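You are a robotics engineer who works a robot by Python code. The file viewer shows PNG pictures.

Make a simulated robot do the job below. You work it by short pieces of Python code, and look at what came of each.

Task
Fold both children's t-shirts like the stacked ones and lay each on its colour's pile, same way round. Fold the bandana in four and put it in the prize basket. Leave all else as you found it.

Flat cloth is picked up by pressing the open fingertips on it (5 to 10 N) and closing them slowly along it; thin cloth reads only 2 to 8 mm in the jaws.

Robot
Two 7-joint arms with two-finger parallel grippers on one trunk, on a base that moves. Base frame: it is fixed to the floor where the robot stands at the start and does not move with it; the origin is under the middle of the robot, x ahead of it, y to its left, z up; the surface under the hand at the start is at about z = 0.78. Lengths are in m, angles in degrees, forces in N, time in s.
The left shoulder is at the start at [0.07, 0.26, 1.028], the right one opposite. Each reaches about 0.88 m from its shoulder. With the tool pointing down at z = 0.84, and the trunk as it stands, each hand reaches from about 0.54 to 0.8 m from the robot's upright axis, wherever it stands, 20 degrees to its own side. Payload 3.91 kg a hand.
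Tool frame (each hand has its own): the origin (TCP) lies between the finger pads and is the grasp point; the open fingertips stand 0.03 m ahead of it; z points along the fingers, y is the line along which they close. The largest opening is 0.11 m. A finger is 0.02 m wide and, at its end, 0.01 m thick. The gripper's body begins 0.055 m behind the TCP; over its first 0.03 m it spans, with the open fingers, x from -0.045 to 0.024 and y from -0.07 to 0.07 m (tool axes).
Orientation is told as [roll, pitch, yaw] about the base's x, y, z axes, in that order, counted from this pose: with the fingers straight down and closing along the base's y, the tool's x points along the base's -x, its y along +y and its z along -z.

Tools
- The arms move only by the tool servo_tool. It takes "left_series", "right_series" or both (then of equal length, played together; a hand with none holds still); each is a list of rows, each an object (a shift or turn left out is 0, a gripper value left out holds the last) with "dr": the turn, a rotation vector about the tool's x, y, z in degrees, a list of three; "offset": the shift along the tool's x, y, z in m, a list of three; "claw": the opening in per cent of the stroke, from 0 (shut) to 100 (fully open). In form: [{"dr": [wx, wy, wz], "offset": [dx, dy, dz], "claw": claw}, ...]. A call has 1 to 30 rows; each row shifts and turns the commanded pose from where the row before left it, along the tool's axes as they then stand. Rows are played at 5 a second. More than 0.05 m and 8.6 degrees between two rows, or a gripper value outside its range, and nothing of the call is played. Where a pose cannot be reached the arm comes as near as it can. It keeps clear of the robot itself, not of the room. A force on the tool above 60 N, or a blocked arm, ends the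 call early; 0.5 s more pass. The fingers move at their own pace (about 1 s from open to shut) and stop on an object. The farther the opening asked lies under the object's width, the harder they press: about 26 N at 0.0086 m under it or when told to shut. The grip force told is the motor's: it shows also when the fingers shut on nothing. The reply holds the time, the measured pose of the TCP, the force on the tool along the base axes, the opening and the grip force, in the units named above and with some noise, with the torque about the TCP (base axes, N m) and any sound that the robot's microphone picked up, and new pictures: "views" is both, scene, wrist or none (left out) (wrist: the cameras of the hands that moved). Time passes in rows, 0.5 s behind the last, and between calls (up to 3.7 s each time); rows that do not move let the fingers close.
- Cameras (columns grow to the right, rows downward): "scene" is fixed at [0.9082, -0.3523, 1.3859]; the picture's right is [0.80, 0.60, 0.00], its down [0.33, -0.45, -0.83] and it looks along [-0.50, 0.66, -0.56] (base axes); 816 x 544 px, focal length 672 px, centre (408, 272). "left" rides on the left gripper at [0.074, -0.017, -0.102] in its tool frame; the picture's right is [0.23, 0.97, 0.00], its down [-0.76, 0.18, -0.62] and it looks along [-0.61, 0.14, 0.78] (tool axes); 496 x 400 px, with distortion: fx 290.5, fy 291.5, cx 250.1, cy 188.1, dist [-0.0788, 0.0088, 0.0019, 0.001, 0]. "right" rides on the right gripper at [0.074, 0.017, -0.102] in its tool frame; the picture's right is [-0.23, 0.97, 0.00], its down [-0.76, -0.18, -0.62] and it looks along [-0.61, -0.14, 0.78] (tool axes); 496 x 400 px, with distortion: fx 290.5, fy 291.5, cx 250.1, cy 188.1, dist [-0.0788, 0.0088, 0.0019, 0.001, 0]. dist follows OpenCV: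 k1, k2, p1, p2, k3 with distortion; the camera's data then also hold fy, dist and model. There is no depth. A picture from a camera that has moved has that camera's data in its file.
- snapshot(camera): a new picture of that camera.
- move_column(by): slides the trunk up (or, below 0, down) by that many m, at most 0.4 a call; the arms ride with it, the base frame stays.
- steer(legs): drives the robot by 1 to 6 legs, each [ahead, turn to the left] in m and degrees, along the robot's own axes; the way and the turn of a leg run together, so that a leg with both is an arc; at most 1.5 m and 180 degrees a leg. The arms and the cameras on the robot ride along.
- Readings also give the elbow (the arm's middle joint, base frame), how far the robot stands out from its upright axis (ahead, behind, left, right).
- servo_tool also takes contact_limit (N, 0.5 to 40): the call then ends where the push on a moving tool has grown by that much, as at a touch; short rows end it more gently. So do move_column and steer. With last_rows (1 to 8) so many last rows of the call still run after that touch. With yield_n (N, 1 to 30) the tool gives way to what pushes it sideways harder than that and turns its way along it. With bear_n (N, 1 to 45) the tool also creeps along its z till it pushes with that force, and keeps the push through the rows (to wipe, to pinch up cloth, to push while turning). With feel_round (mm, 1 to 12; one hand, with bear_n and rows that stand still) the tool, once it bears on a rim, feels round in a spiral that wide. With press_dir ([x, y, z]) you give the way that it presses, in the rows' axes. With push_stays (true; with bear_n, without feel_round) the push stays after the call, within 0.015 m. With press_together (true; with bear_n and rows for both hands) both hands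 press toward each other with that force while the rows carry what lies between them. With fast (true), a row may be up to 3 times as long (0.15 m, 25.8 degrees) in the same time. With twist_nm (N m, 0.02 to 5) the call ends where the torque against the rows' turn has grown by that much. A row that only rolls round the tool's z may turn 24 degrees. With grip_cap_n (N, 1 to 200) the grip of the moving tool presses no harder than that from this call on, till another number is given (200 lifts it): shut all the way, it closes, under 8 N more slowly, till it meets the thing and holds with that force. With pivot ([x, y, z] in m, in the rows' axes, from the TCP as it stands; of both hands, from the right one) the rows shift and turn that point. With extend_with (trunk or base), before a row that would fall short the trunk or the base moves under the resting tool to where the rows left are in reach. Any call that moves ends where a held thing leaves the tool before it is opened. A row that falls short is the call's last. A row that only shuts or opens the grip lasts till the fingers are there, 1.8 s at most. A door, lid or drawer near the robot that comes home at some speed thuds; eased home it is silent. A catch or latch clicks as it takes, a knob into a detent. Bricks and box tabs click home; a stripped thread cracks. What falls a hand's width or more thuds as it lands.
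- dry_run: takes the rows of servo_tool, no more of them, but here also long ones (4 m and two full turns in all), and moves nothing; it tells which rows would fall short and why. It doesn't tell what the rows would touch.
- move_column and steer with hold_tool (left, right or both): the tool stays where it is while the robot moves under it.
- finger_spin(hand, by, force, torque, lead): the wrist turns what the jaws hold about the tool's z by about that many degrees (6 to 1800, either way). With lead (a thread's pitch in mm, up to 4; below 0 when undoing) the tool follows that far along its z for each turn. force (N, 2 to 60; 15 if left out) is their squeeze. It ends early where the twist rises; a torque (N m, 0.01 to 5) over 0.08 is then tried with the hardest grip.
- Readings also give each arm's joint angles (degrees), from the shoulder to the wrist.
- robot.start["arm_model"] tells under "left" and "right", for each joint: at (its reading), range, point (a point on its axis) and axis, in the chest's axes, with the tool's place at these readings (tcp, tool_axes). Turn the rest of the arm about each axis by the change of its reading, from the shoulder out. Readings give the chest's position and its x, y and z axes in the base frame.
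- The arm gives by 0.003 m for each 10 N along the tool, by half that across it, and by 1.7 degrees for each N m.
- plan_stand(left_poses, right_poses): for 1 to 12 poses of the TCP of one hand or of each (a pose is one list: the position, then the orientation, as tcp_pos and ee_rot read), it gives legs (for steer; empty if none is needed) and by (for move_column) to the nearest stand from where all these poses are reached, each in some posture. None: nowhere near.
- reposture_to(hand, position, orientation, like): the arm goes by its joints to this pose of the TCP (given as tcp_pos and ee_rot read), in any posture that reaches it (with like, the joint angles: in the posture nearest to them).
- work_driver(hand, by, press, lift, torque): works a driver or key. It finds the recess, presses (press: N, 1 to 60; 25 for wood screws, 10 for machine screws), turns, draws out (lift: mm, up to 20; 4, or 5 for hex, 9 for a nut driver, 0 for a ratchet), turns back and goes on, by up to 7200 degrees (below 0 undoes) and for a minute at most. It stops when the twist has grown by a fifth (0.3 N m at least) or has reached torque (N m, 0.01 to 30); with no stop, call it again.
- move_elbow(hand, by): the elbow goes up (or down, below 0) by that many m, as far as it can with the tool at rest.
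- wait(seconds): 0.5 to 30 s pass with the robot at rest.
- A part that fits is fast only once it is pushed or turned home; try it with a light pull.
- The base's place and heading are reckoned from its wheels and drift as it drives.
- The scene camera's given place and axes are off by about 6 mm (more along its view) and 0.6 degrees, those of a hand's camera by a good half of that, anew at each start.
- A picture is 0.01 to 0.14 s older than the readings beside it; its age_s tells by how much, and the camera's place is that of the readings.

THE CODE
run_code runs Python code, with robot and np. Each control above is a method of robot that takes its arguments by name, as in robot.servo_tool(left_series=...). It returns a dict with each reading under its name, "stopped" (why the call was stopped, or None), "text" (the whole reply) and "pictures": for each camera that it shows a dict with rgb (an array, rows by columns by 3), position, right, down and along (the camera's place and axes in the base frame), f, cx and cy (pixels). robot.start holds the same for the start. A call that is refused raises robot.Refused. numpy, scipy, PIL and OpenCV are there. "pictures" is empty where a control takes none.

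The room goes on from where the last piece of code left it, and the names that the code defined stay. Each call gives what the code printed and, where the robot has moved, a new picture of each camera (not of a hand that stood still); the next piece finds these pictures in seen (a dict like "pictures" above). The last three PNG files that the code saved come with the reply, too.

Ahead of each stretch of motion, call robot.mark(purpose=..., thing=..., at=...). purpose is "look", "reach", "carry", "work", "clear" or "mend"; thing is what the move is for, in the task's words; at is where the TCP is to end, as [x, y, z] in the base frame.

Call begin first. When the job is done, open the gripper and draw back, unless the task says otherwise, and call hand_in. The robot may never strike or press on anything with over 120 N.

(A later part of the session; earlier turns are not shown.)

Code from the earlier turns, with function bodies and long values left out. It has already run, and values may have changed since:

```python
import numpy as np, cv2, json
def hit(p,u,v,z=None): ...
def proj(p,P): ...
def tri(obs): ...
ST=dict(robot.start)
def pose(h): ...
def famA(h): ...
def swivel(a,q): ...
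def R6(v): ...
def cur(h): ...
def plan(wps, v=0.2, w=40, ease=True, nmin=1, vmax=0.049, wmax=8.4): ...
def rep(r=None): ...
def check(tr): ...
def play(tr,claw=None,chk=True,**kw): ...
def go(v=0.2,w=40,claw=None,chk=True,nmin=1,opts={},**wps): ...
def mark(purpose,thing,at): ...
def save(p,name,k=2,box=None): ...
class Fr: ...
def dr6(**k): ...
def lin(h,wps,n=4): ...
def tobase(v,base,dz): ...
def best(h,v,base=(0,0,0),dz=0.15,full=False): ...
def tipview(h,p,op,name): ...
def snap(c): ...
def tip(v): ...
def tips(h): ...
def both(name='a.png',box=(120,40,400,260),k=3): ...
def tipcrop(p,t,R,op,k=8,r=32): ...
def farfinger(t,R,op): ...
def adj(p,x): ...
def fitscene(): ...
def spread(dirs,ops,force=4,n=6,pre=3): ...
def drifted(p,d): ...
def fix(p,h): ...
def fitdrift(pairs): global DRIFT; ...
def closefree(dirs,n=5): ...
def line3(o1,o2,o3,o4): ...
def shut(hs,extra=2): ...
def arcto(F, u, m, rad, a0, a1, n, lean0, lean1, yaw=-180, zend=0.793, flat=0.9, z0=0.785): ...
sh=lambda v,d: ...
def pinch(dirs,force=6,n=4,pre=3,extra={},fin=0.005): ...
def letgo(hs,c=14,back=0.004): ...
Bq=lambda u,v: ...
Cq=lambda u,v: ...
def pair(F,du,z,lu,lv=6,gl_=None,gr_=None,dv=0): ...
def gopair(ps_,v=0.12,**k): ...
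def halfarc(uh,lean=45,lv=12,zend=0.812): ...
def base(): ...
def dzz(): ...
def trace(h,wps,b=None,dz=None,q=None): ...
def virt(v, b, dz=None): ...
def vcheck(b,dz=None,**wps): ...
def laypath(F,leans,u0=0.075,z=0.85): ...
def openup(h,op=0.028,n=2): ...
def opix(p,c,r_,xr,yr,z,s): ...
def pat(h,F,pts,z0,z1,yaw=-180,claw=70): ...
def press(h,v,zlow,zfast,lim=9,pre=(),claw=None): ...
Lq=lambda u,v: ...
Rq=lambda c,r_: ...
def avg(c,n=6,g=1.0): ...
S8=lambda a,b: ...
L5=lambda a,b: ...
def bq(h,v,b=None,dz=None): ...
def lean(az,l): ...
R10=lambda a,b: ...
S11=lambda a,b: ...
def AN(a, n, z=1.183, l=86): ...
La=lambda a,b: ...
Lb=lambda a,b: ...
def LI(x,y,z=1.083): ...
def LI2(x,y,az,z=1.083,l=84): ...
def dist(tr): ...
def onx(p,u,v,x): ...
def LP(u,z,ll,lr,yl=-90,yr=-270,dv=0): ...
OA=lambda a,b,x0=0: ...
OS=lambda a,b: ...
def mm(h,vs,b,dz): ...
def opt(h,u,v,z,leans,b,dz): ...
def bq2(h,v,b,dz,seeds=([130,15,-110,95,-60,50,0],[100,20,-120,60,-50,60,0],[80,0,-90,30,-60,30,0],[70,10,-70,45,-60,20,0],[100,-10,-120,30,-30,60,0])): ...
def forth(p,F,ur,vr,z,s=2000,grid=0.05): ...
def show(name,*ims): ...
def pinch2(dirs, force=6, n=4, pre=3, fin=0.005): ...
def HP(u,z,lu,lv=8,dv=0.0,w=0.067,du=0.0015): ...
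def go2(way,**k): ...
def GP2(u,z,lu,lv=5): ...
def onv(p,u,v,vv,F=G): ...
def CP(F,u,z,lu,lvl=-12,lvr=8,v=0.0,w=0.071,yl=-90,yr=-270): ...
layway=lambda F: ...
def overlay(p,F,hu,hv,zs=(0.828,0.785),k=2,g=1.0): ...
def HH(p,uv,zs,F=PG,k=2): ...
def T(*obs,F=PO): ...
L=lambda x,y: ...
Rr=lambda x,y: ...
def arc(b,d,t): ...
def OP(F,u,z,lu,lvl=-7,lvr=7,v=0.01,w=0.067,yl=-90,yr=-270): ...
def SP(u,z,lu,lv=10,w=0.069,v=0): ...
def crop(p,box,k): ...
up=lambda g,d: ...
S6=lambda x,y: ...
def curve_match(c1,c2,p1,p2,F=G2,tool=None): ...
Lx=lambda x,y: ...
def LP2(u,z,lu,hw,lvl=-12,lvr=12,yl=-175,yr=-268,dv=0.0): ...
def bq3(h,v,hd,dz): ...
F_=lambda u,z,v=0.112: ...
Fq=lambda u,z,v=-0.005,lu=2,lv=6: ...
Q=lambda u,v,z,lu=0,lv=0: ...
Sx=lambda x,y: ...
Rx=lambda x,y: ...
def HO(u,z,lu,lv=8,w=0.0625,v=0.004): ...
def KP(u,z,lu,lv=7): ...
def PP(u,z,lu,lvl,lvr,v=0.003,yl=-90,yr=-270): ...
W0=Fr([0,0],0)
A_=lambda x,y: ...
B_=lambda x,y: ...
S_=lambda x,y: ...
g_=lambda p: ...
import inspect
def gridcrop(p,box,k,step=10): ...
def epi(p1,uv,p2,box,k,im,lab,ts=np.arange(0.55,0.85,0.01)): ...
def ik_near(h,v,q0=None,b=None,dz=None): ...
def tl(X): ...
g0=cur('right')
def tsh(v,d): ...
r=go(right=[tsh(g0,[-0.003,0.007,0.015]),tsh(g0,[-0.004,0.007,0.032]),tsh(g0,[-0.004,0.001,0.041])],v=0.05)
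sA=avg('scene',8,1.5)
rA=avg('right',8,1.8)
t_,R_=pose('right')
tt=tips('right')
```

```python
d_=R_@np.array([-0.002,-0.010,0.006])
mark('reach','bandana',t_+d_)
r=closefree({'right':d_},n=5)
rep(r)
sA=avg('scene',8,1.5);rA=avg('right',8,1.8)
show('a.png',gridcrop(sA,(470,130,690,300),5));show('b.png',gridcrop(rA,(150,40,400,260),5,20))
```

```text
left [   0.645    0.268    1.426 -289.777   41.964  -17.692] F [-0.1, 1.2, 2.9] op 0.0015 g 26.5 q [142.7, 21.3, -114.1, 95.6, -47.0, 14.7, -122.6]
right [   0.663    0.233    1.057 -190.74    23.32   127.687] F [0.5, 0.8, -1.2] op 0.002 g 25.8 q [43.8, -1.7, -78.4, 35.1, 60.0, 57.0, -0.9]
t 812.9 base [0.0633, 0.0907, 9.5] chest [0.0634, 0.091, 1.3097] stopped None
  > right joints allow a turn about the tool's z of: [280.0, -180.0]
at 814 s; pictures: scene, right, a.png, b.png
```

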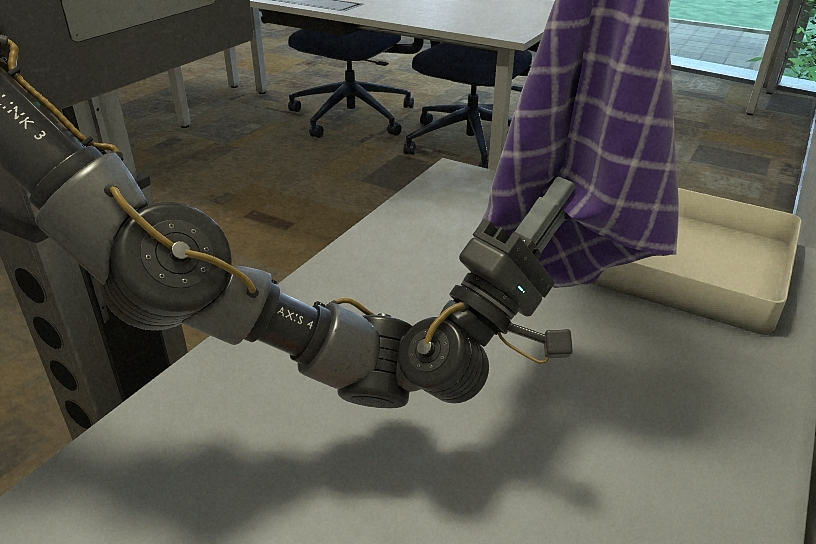

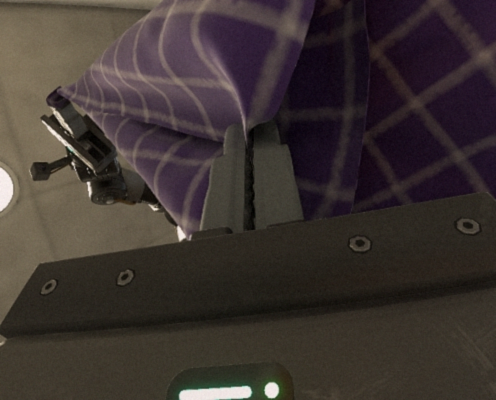

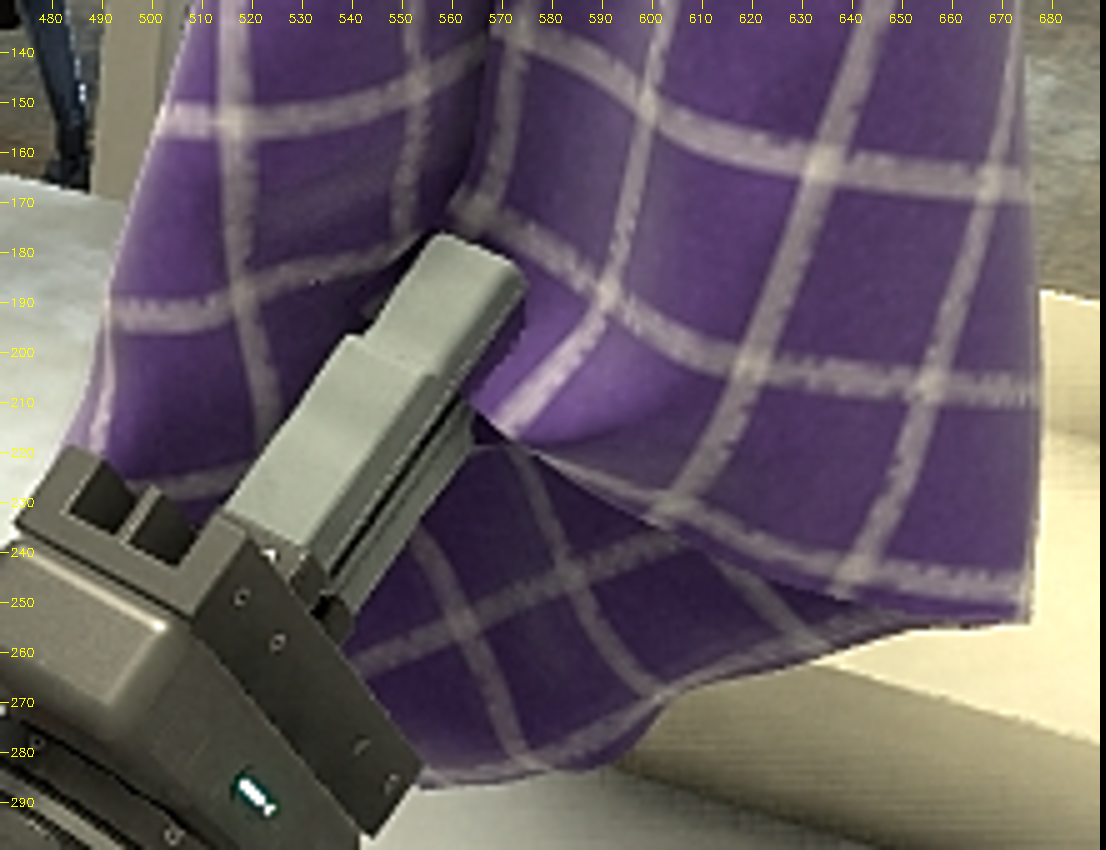

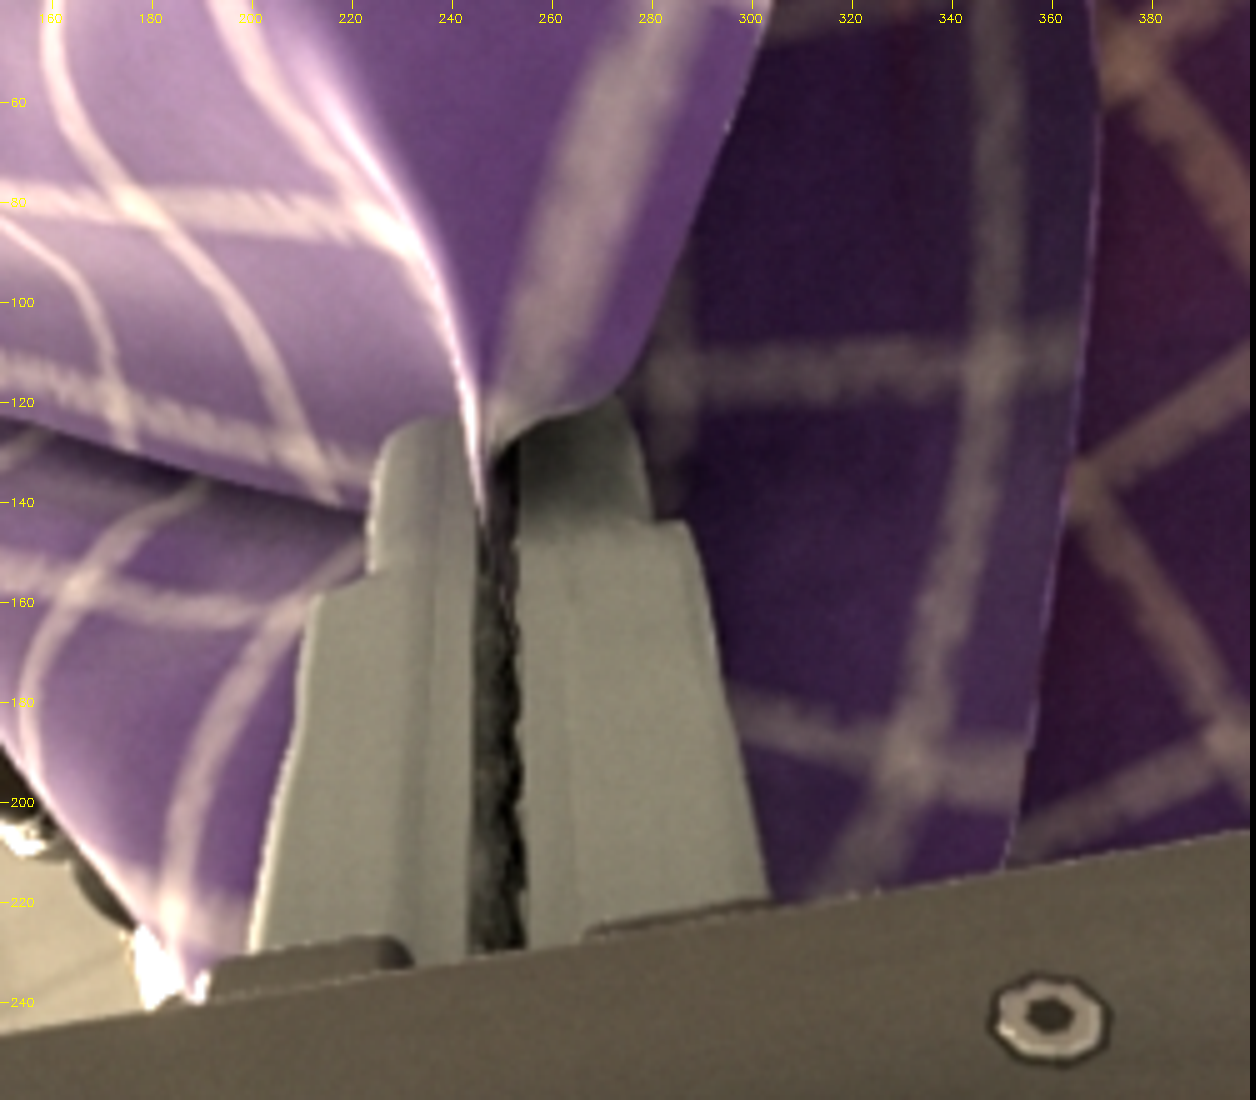

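```python
print(robot.start['arm_model']['left']['range'],dzz())
b0=base();FB=Fr([b0[0],b0[1]],b0[2])
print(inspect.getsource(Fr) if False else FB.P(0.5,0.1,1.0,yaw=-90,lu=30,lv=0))
ql=ST['left_joint angles']
for (u,v,z) in [(0.45,0.18,1.22),(0.68,0.18,0.98),(0.47,0.18,0.79)]:
    for lu,lv in [(0,0),(25,0),(45,0),(0,-30),(25,-30),(40,-40),(0,-50),(20,-55)]:
        best=None
        for yaw in range(-300,-460,-10):
            q,e,ea,m=ik_near('left',tip(FB.P(u,v,z,yaw=yaw,lu=lu,lv=lv)),q0=ql if best is None else best[1])
            if e<0.002 and ea<1 and m>=4 and q[6]<-60: best=(yaw,q,m)
            elif best is not None: break
        print((u,v,z),(lu,lv),best)
```

```text
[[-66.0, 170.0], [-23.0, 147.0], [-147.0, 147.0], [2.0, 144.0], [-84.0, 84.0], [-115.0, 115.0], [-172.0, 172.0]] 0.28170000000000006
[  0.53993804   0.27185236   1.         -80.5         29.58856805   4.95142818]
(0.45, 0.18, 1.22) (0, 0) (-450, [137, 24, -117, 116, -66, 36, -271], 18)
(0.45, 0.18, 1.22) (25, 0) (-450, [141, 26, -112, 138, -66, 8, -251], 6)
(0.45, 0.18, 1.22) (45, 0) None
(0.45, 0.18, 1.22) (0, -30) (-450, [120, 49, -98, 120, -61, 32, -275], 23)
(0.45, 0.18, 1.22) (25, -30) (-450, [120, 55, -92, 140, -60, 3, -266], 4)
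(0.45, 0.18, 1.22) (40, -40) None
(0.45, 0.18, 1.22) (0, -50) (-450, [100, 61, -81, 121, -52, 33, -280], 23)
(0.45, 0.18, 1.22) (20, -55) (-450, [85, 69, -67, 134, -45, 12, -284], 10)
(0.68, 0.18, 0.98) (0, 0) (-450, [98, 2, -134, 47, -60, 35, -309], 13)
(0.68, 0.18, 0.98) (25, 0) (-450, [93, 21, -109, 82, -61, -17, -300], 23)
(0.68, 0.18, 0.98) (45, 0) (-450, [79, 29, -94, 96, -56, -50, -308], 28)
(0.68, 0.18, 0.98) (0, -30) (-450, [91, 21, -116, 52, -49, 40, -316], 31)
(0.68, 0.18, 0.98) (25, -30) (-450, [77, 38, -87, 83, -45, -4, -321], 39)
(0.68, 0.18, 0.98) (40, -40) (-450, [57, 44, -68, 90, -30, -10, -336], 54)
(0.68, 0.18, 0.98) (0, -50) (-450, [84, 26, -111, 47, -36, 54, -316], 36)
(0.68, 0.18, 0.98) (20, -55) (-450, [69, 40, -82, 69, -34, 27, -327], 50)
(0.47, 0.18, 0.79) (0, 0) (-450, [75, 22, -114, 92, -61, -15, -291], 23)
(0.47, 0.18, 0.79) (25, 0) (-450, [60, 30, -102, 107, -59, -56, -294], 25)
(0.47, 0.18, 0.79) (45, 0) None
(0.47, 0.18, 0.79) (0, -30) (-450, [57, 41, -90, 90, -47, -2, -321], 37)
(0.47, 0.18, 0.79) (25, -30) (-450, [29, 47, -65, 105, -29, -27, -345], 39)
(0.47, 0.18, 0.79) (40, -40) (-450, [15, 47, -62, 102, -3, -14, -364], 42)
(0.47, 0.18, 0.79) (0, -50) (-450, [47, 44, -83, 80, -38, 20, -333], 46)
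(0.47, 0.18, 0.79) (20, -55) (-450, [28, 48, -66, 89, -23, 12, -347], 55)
at 814 s; pictures: none, as the robot has not moved
```

```python
def BP(F,u,z,yl,w=0.168,ll=(25,0),lr=(28,36),yr=-200,v=0.0):
    return tip(F.P(u,v+w,z,yaw=yl,lu=ll[0],lv=ll[1])),tip(F.P(u,v-w,z,yaw=yr,lu=lr[0],lv=lr[1]))
def short(t): return t[:420].replace('\n',' | ')
for a_,o in [(29.5,[0.56,0.15]),(39.5,[0.57,0.13])]:
  F=Fr(o,a_)
  for ylw in (-345,-335,-325,-315):
    yl=ylw-a_
    mid=(tip(np.r_[0.58,0.29,1.36,(ylw-290)/2,30,0]),tip(np.r_[0.66,0.06,1.14,-185,lean(80,95)]))
    way=[mid,BP(F,-0.02,1.22,yl,ll=(15,-5),lr=(30,45)),BP(F,0.12,1.06,yl),BP(F,0.25,0.97,yl,ll=(40,0),lr=(40,25)),BP(F,0.12,0.90,yl,ll=(35,0)),BP(F,0.04,0.795,yl,ll=(30,0),lr=(25,30))]
    tr=plan({'left':[w[0] for w in way],'right':[w[1] for w in way]})
    print(a_,ylw,len(tr['left']),short(check(tr)))
```

```text
29.5 -345 32 left hand would fall short: row 21, 22, 23 (row 21: joint 3, 7 at its end (1 is at the shoulder); short by 0.011 m and 1.0 degrees; another posture of the arm reaches the last pose; with extend_with the robot looks for a place from which the rows are in reach)
29.5 -335 32 every row is in reach
29.5 -325 32 every row is in reach
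29.5 -315 32 every row is in reach
39.5 -345 31 every row is in reach
39.5 -335 31 every row is in reach
39.5 -325 31 every row is in reach
39.5 -315 31 every row is in reach
at 814 s; pictures: scene
```

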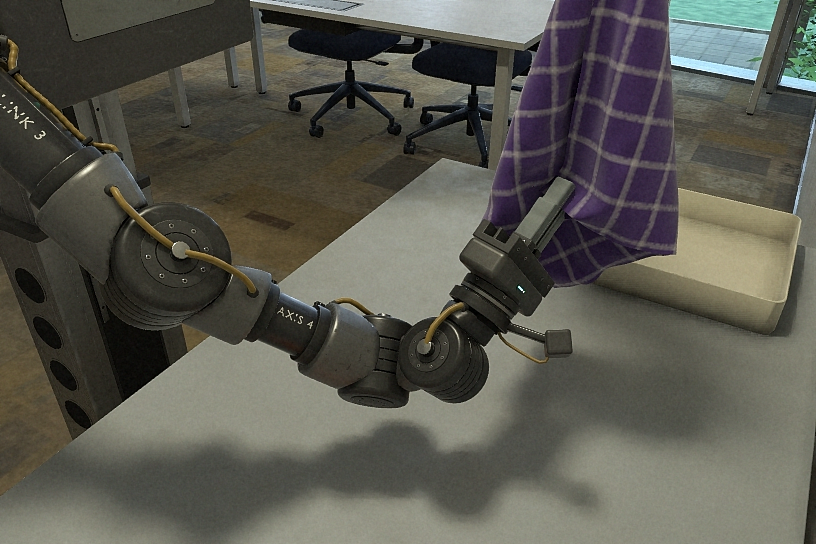

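```python
def tp(v): return np.array(v[:3])+0.03*R6(v)[:,2]
for a_,o in [(39.5,[0.55,0.11]),(39.5,[0.54,0.09]),(39.5,[0.52,0.09])]:
  F=Fr(o,a_)
  for ylw in (-355,-345,-335):
    yl=ylw-a_
    m1=(tip(np.r_[0.62,0.28,1.39,-305,35,-8]),tip(np.r_[0.68,0.14,1.10,-185,lean(85,112)]))
    m2=(tip(np.r_[0.53,0.27,1.33,-322,22,0]),tip(np.r_[0.675,0.035,1.16,-178,lean(92,85)]))
    way=[m1,m2,BP(F,-0.01,1.22,yl,ll=(12,-5),lr=(30,45)),BP(F,0.12,1.06,yl),BP(F,0.25,0.97,yl,ll=(40,0),lr=(40,25)),BP(F,0.12,0.90,yl,ll=(35,0)),BP(F,0.04,0.795,yl,ll=(30,0),lr=(25,30))]
    tr=plan({'left':[w[0] for w in way],'right':[w[1] for w in way]})
    print(o,ylw,len(tr['left']),short(check(tr)))
print([round(float(np.linalg.norm(tp(a)-tp(b))),3) for a,b in zip(tr['left'],tr['right'])], np.linalg.norm(tips('left')-tips('right')))
```

```text
[0.55, 0.11] -355 35 every row is in reach
[0.55, 0.11] -345 32 every row is in reach
[0.55, 0.11] -335 32 every row is in reach
[0.54, 0.09] -355 35 every row is in reach
[0.54, 0.09] -345 32 every row is in reach
[0.54, 0.09] -335 32 every row is in reach
[0.52, 0.09] -355 35 every row is in reach
[0.52, 0.09] -345 32 every row is in reach
[0.52, 0.09] -335 32 every row is in reach
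[0.328, 0.326, 0.326, 0.327, 0.327, 0.324, 0.322, 0.323, 0.326, 0.328, 0.33, 0.333, 0.335, 0.337, 0.337, 0.338, 0.337, 0.337, 0.336, 0.336, 0.336, 0.336, 0.336, 0.336, 0.336, 0.336, 0.336, 0.336, 0.336, 0.336, 0.336, 0.336] 0.3294112842155428
at 814 s; pictures: scene
```

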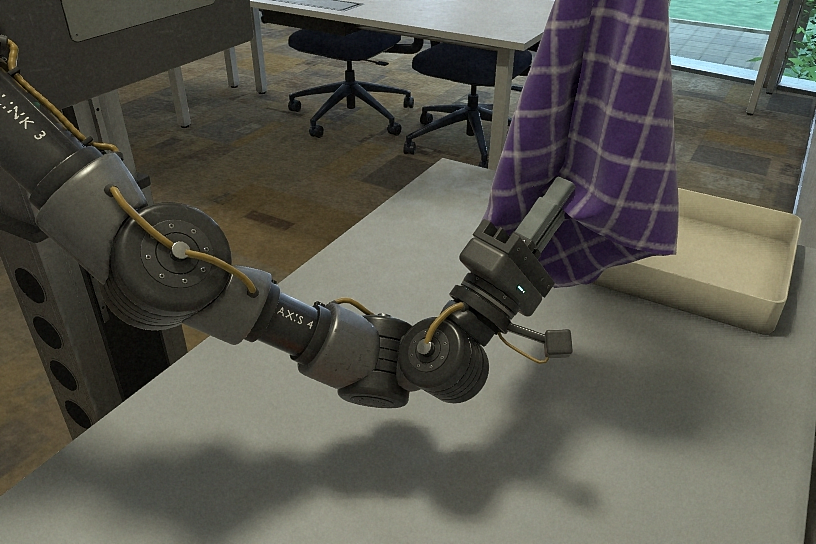

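```python
FB=Fr([0.54,0.10],39.5);yl=-338-39.5
way=[(tip(np.r_[0.62,0.28,1.39,-305,35,-8]),tip(np.r_[0.68,0.14,1.10,-185,lean(85,112)])),
     (tip(np.r_[0.53,0.27,1.33,-324,22,0]),tip(np.r_[0.675,0.035,1.16,-178,lean(92,85)])),BP(FB,-0.01,1.225,yl,ll=(12,-5),lr=(30,45))]
mark('work','bandana',way[-1][1])
r=go2(way,v=0.12,w=28)
rep(r)
robot.wait(seconds=1.0)
sA=avg('scene',6,1.3);rA=avg('right',6,1.2);lA=avg('left',6,1.2)
show('a.png',crop(rA,(0,0,496,400),2),crop(lA,(0,0,496,400),2))
```

```text
left [   0.418    0.222    1.254 -338.148   12.542    3.653] F [0.5, -0.8, 0.0] op 0.0015 g 26.0 q [148.6, 7.3, -111.5, 130.3, -50.7, 26.2, -134.9]
right [   0.64    -0.061    1.243 -160.252   -5.339   53.972] F [0.7, 1.0, -1.3] op 0.002 g 25.7 q [123.0, 55.0, -124.1, 101.1, -24.7, 45.1, -27.0]
t 817.9 base [0.0633, 0.0907, 9.5] chest [0.0632, 0.0911, 1.3085] stopped None
  > left joints allow a turn about the tool's z of: [30.0, -300.0]
  > right joints allow a turn about the tool's z of: [210.0, -150.0]
at 821 s; pictures: scene, right, left, a.png
```

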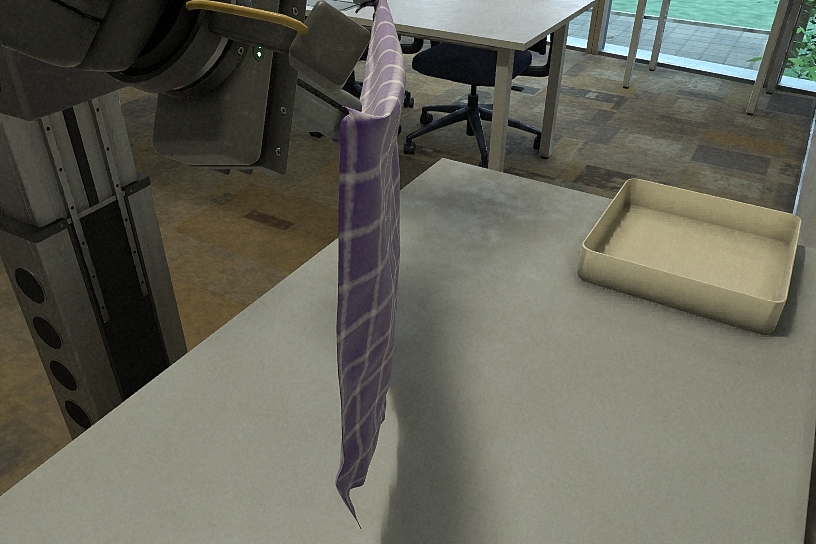

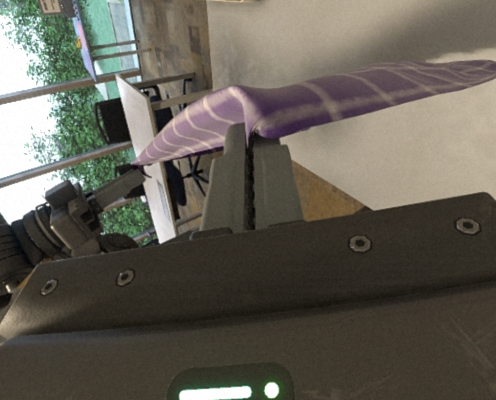

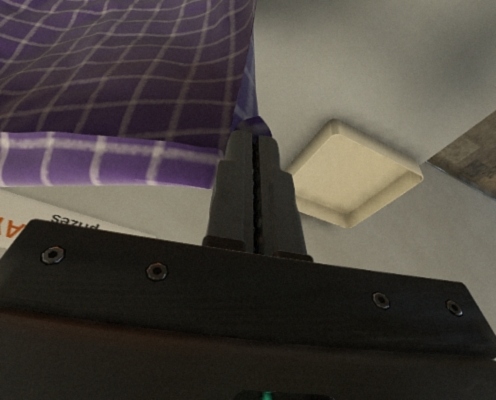

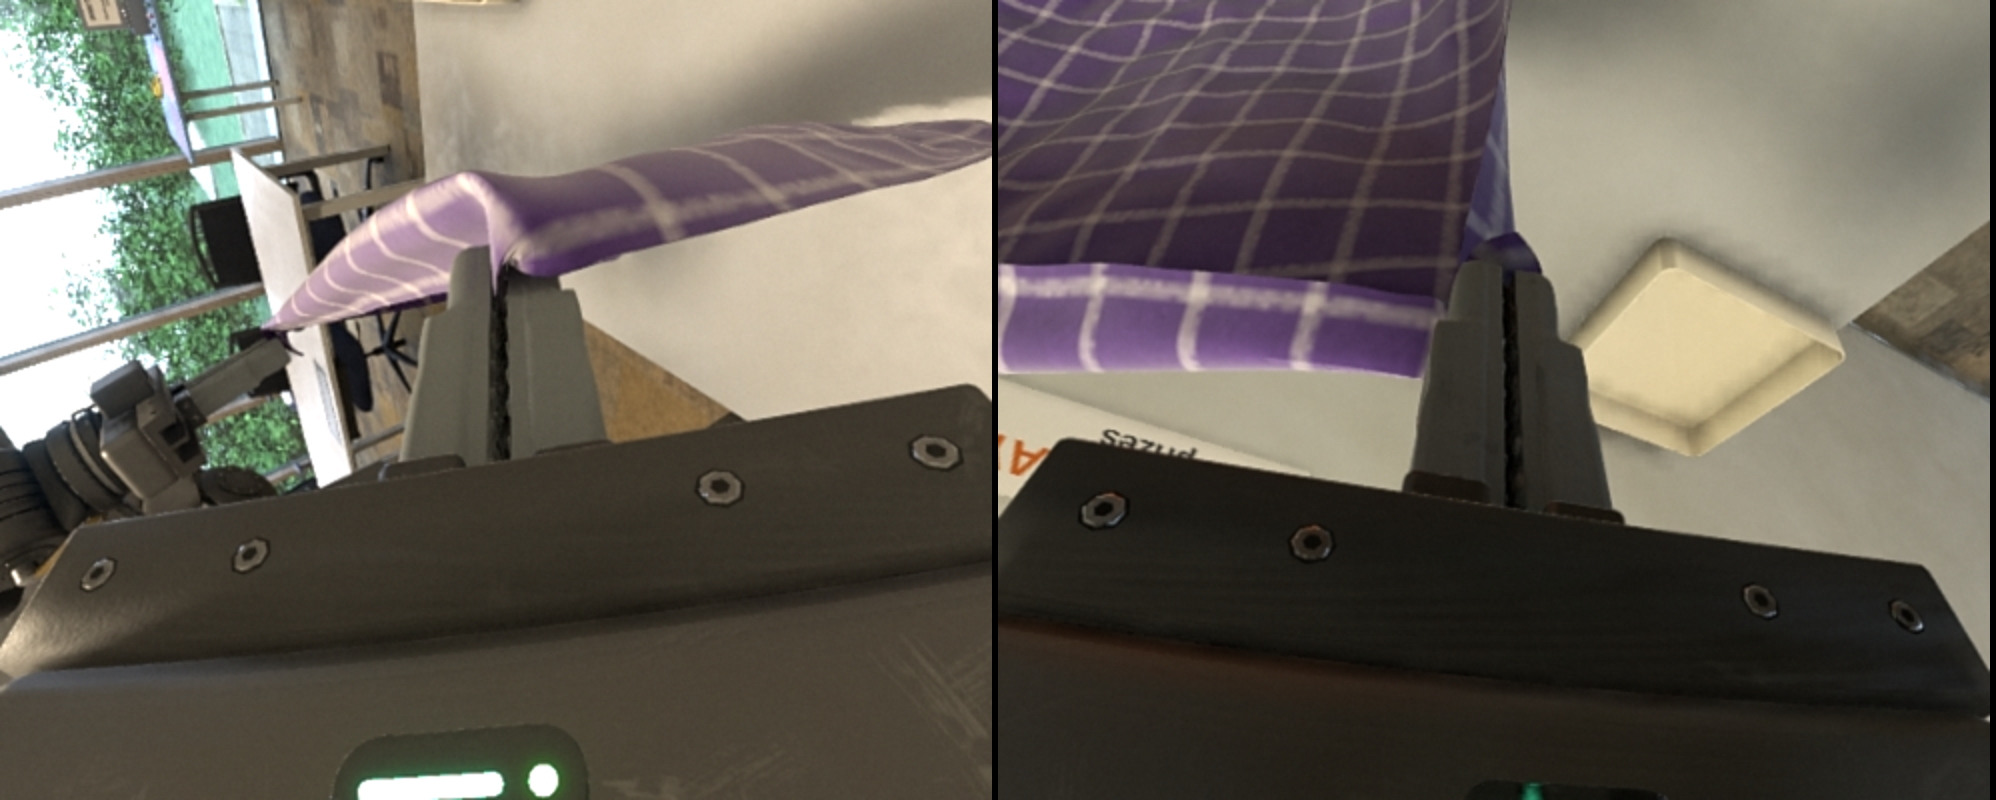

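```python
yl=-346-39.5
way=[BP(FB,0.025,1.195,yl+4,w=0.171,ll=(15,-5),lr=(30,45)),BP(FB,0.09,1.145,yl,w=0.173,ll=(20,-3),lr=(32,40)),BP(FB,0.18,1.06,yl,w=0.173,ll=(30,0),lr=(35,33)),BP(FB,0.27,0.975,yl+4,w=0.173,ll=(38,0),lr=(40,25))]
mark('work','bandana',way[-1][1])
r=go2(way,v=0.10,w=28)
rep(r)
sA=avg('scene',6,1.3);rA=avg('right',6,1.2);lA=avg('left',6,1.2)
show('a.png',crop(rA,(0,0,496,400),2),crop(lA,(0,0,496,400),2));show('b.png',crop(sA,(300,100,816,544),2))
```

```text
left [   0.625    0.393    0.998 -342.173   29.365   24.007] F [1.5, -1.8, 1.7] op 0.0015 g 26.1 q [103.8, 7.3, -134.8, 99.7, -65.3, -25.9, -168.7]
right [   0.851    0.117    0.994 -160.673   14.982   44.519] F [0.4, 1.6, -1.4] op 0.002 g 25.8 q [84.1, 10.3, -124.5, 36.6, -9.2, 35.9, -37.6]
t 825.1 base [0.0633, 0.0907, 9.5] chest [0.0633, 0.0908, 1.3087] stopped None
  > left joints allow a turn about the tool's z of: [0.0, -340.0]
  > right joints allow a turn about the tool's z of: [240.0, -160.0]
at 826 s; pictures: scene, right, left, a.png, b.png
```

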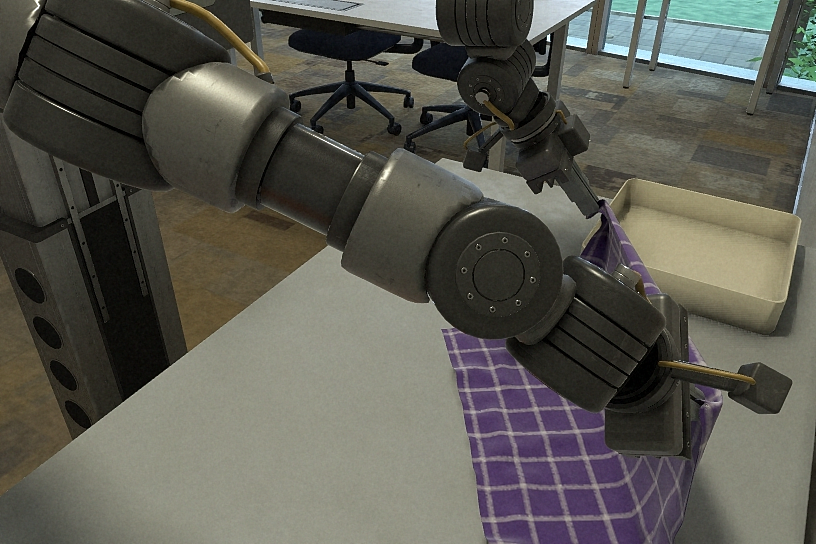

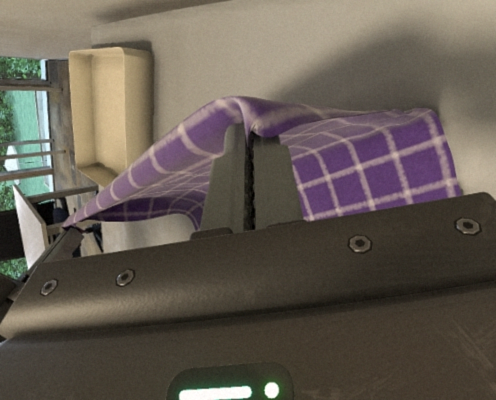

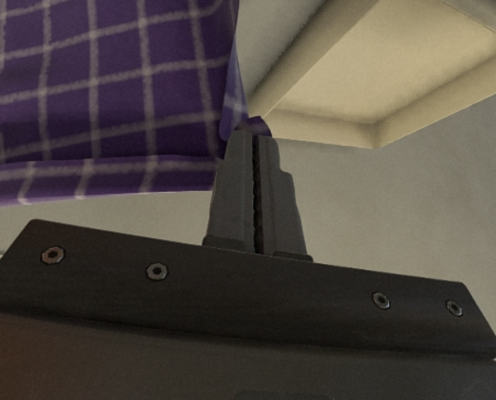

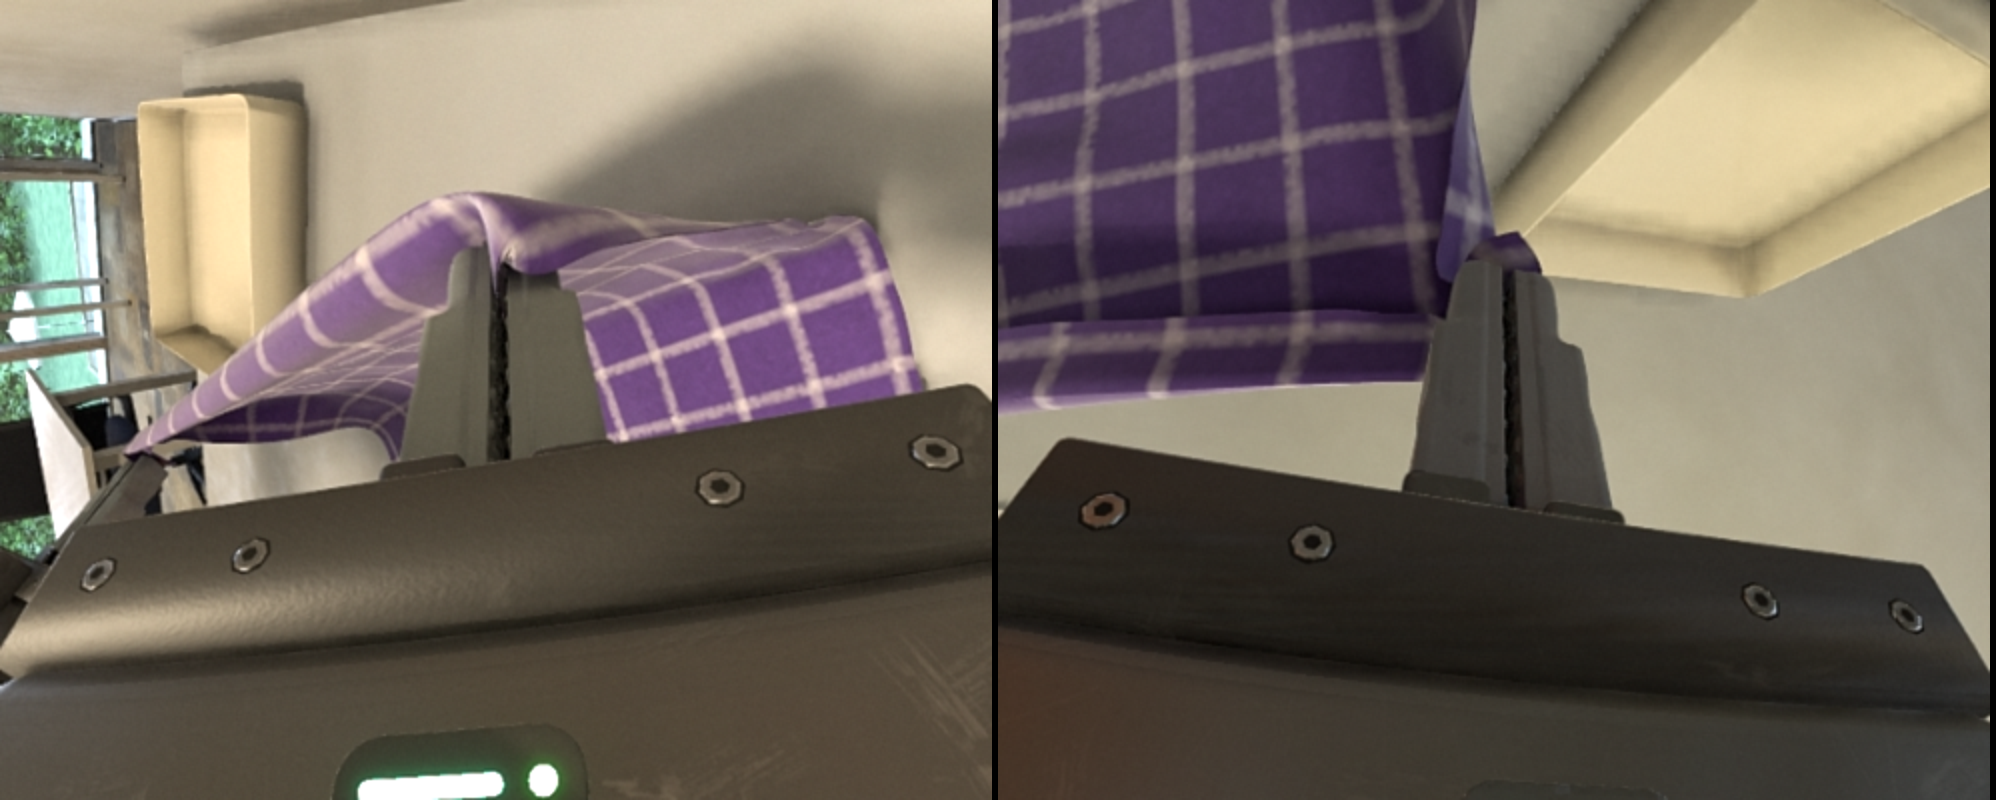

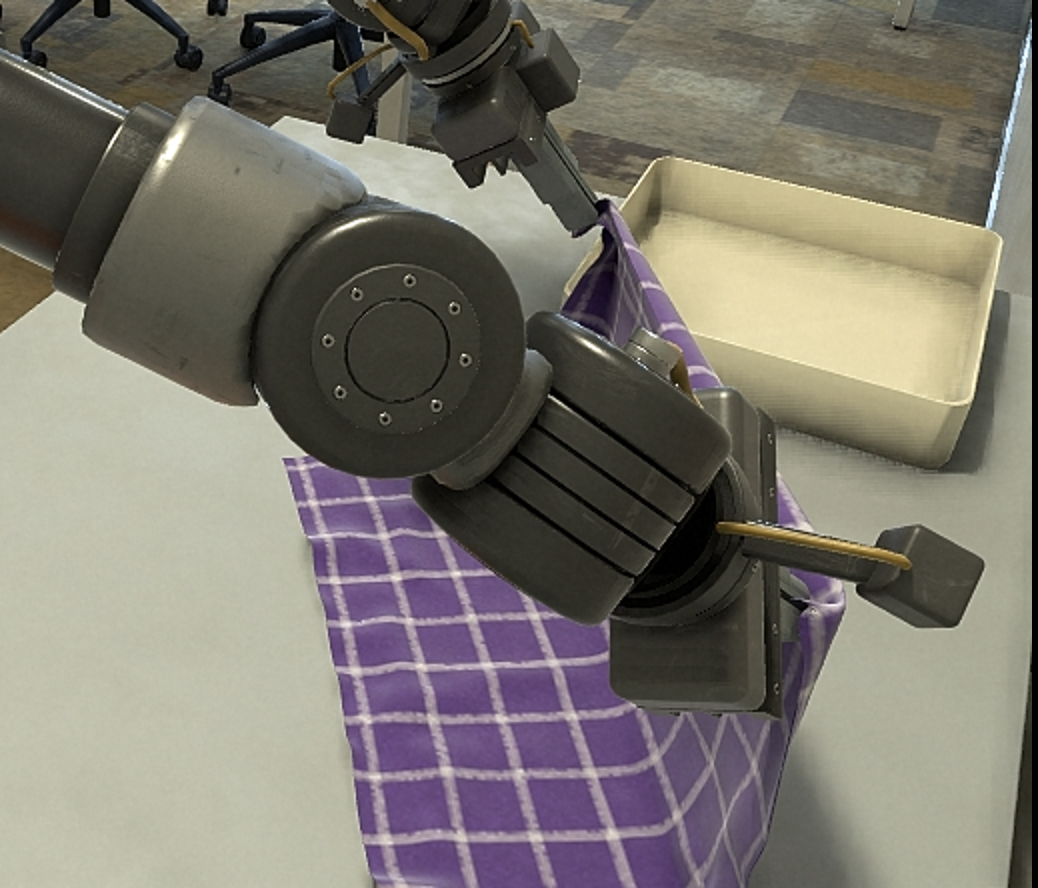

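```python
for uv in [(442,329),(456,373),(468,437),(480,505),(487,543)]: print(uv,FB.inv(hit(sA,*uv,0.783)).round(3))
for uv in [(454,329),(462,388),(477,432),(487,488),(491,518)]: print('x',uv,FB.inv(hit(sA,*uv,0.783)).round(3))
for uv in [(438,116),(452,160),(460,190)]: print('r',uv,FB.inv(hit(rA,*uv,0.783)).round(3))
for h in('left','right'):
    X=tips(h);print(h,FB.inv(X).round(3),X[2].round(3),proj(sA,X).round())
show('a.png',forth(sA,FB,(-0.05,0.35),(-0.28,0.28),0.783,1600,0.05),forth(rA,FB,(-0.05,0.35),(-0.28,0.28),0.783,1600,0.05))
show('b.png',gridcrop(sA,(570,180,650,260),9),gridcrop(sA,(670,360,750,440),9))
```

```text
(442, 329) [0.084 0.167]
(456, 373) [0.098 0.076]
(468, 437) [ 0.104 -0.034]
(480, 505) [ 0.108 -0.128]
(487, 543) [ 0.11  -0.172]
x (454, 329) [0.101 0.166]
x (462, 388) [0.103 0.048]
x (477, 432) [ 0.115 -0.026]
x (487, 488) [ 0.118 -0.106]
x (491, 518) [ 0.118 -0.143]
r (438, 116) [ 0.259 -0.228]
r (452, 160) [ 0.218 -0.227]
r (460, 190) [ 0.19  -0.225]
left [0.27  0.172] 0.975 [594. 207.]
right [ 0.269 -0.173] 0.974 [692. 406.]
at 826 s; pictures: a.png, b.png
```

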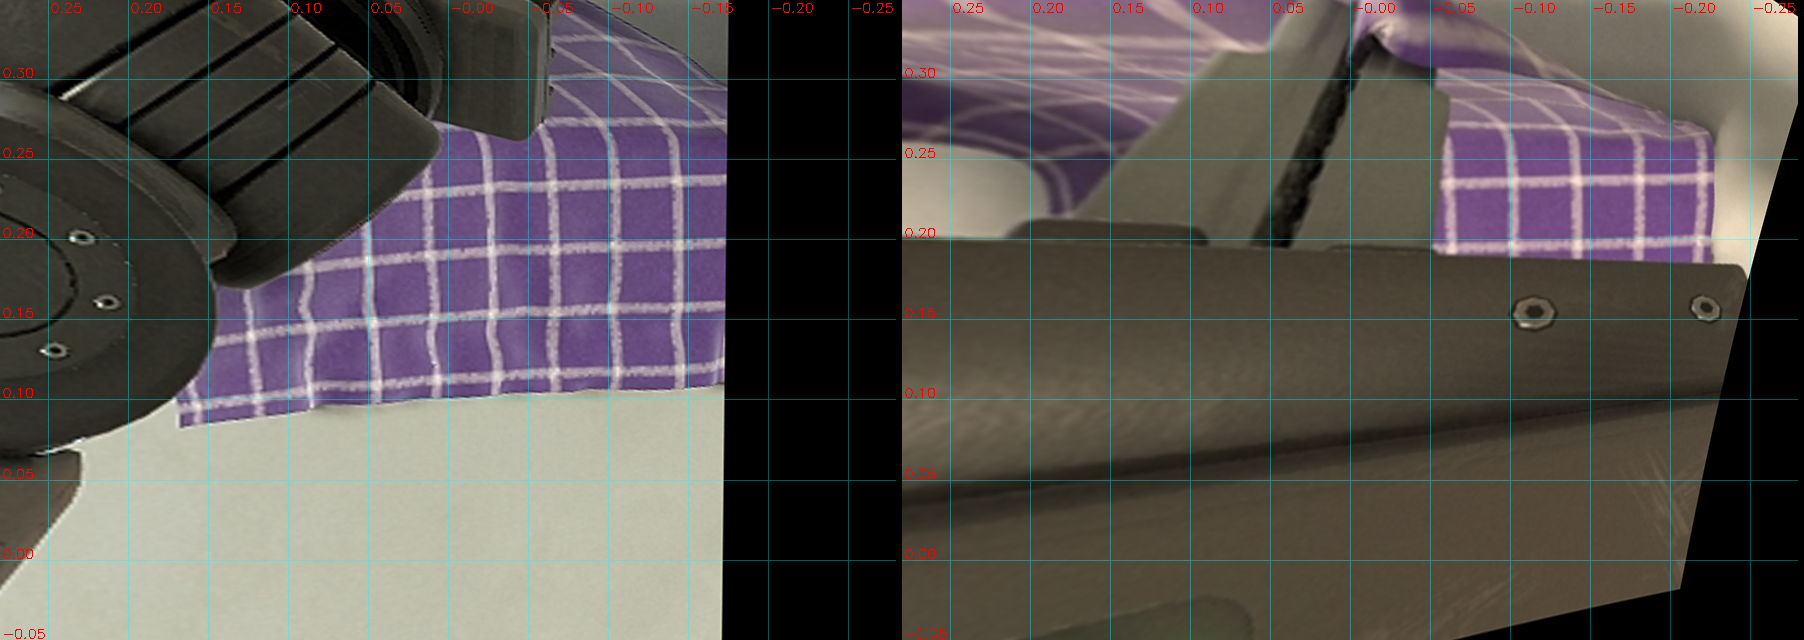

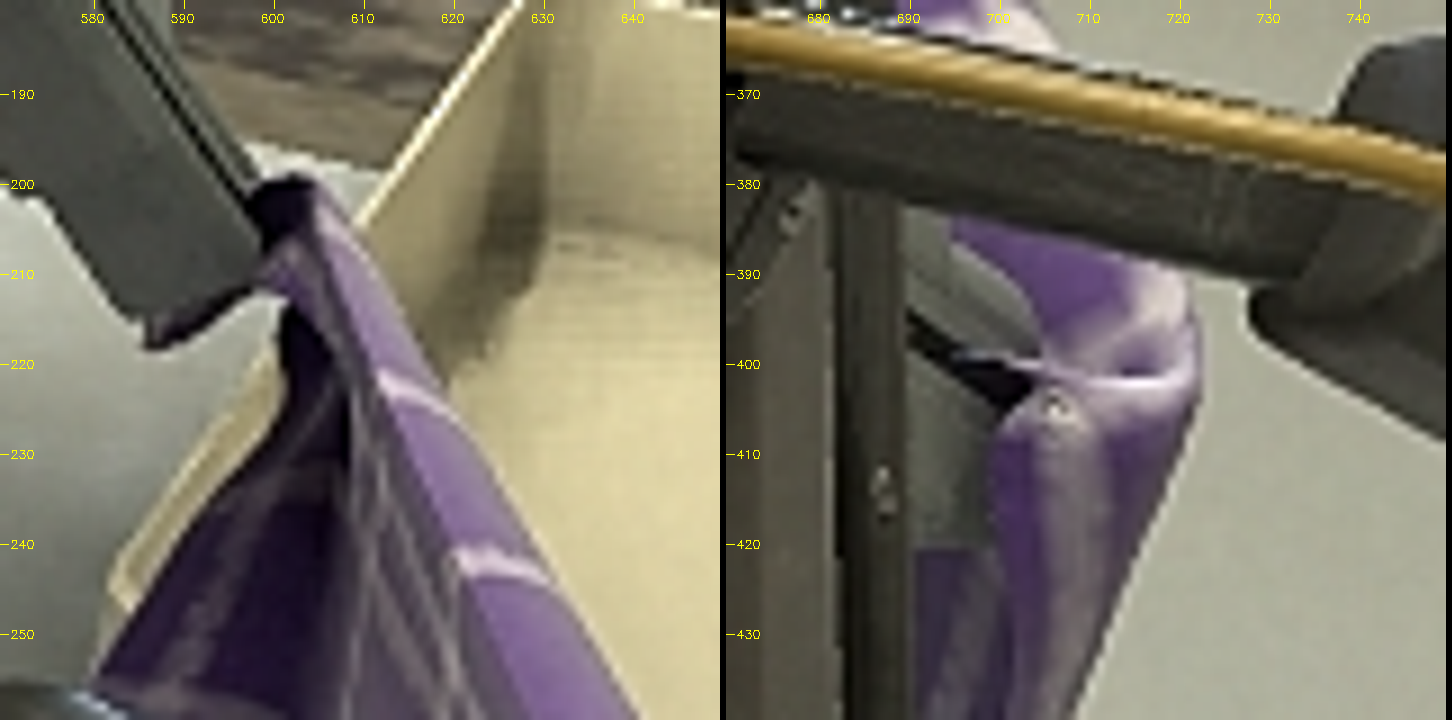

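```python
FB2=Fr(FB.P(0.102,-0.029,0)[:2],43.0);yl=-340-43
way=[BP(FB2,0.135,0.935,yl,w=0.173,ll=(38,0),lr=(36,27),v=0.012),BP(FB2,0.085,0.888,yl,w=0.173,ll=(36,0),lr=(32,30),v=0.002),BP(FB2,0.045,0.84,yl,w=0.173,ll=(34,0),lr=(28,32))]
mark('work','bandana',way[-1][1])
r=go2(way,v=0.08,w=28)
rep(r)
sA=avg('scene',6,1.3);rA=avg('right',6,1.2);lA=avg('left',6,1.2)
show('a.png',crop(rA,(0,0,496,400),2),crop(lA,(0,0,496,400),2));show('b.png',crop(sA,(300,200,816,544),3))
```

```text
left [   0.54     0.288    0.865 -340.004   24.923   23.419] F [1.5, -0.9, 1.4] op 0.0015 g 25.7 q [85.4, -8.8, -136.4, 93.7, -71.8, -29.8, -149.3]
right [   0.788    0.027    0.863 -157.038   -1.243   42.491] F [0.8, 0.7, -0.8] op 0.002 g 26.0 q [68.1, 9.4, -132.0, 15.4, -0.2, 60.4, -37.9]
t 828.7 base [0.0633, 0.0907, 9.5] chest [0.0635, 0.091, 1.3103] stopped None
  > left joints allow a turn about the tool's z of: [20.0, -320.0]
  > right joints allow a turn about the tool's z of: [0.0, -130.0]
at 829 s; pictures: scene, right, left, a.png, b.png
```

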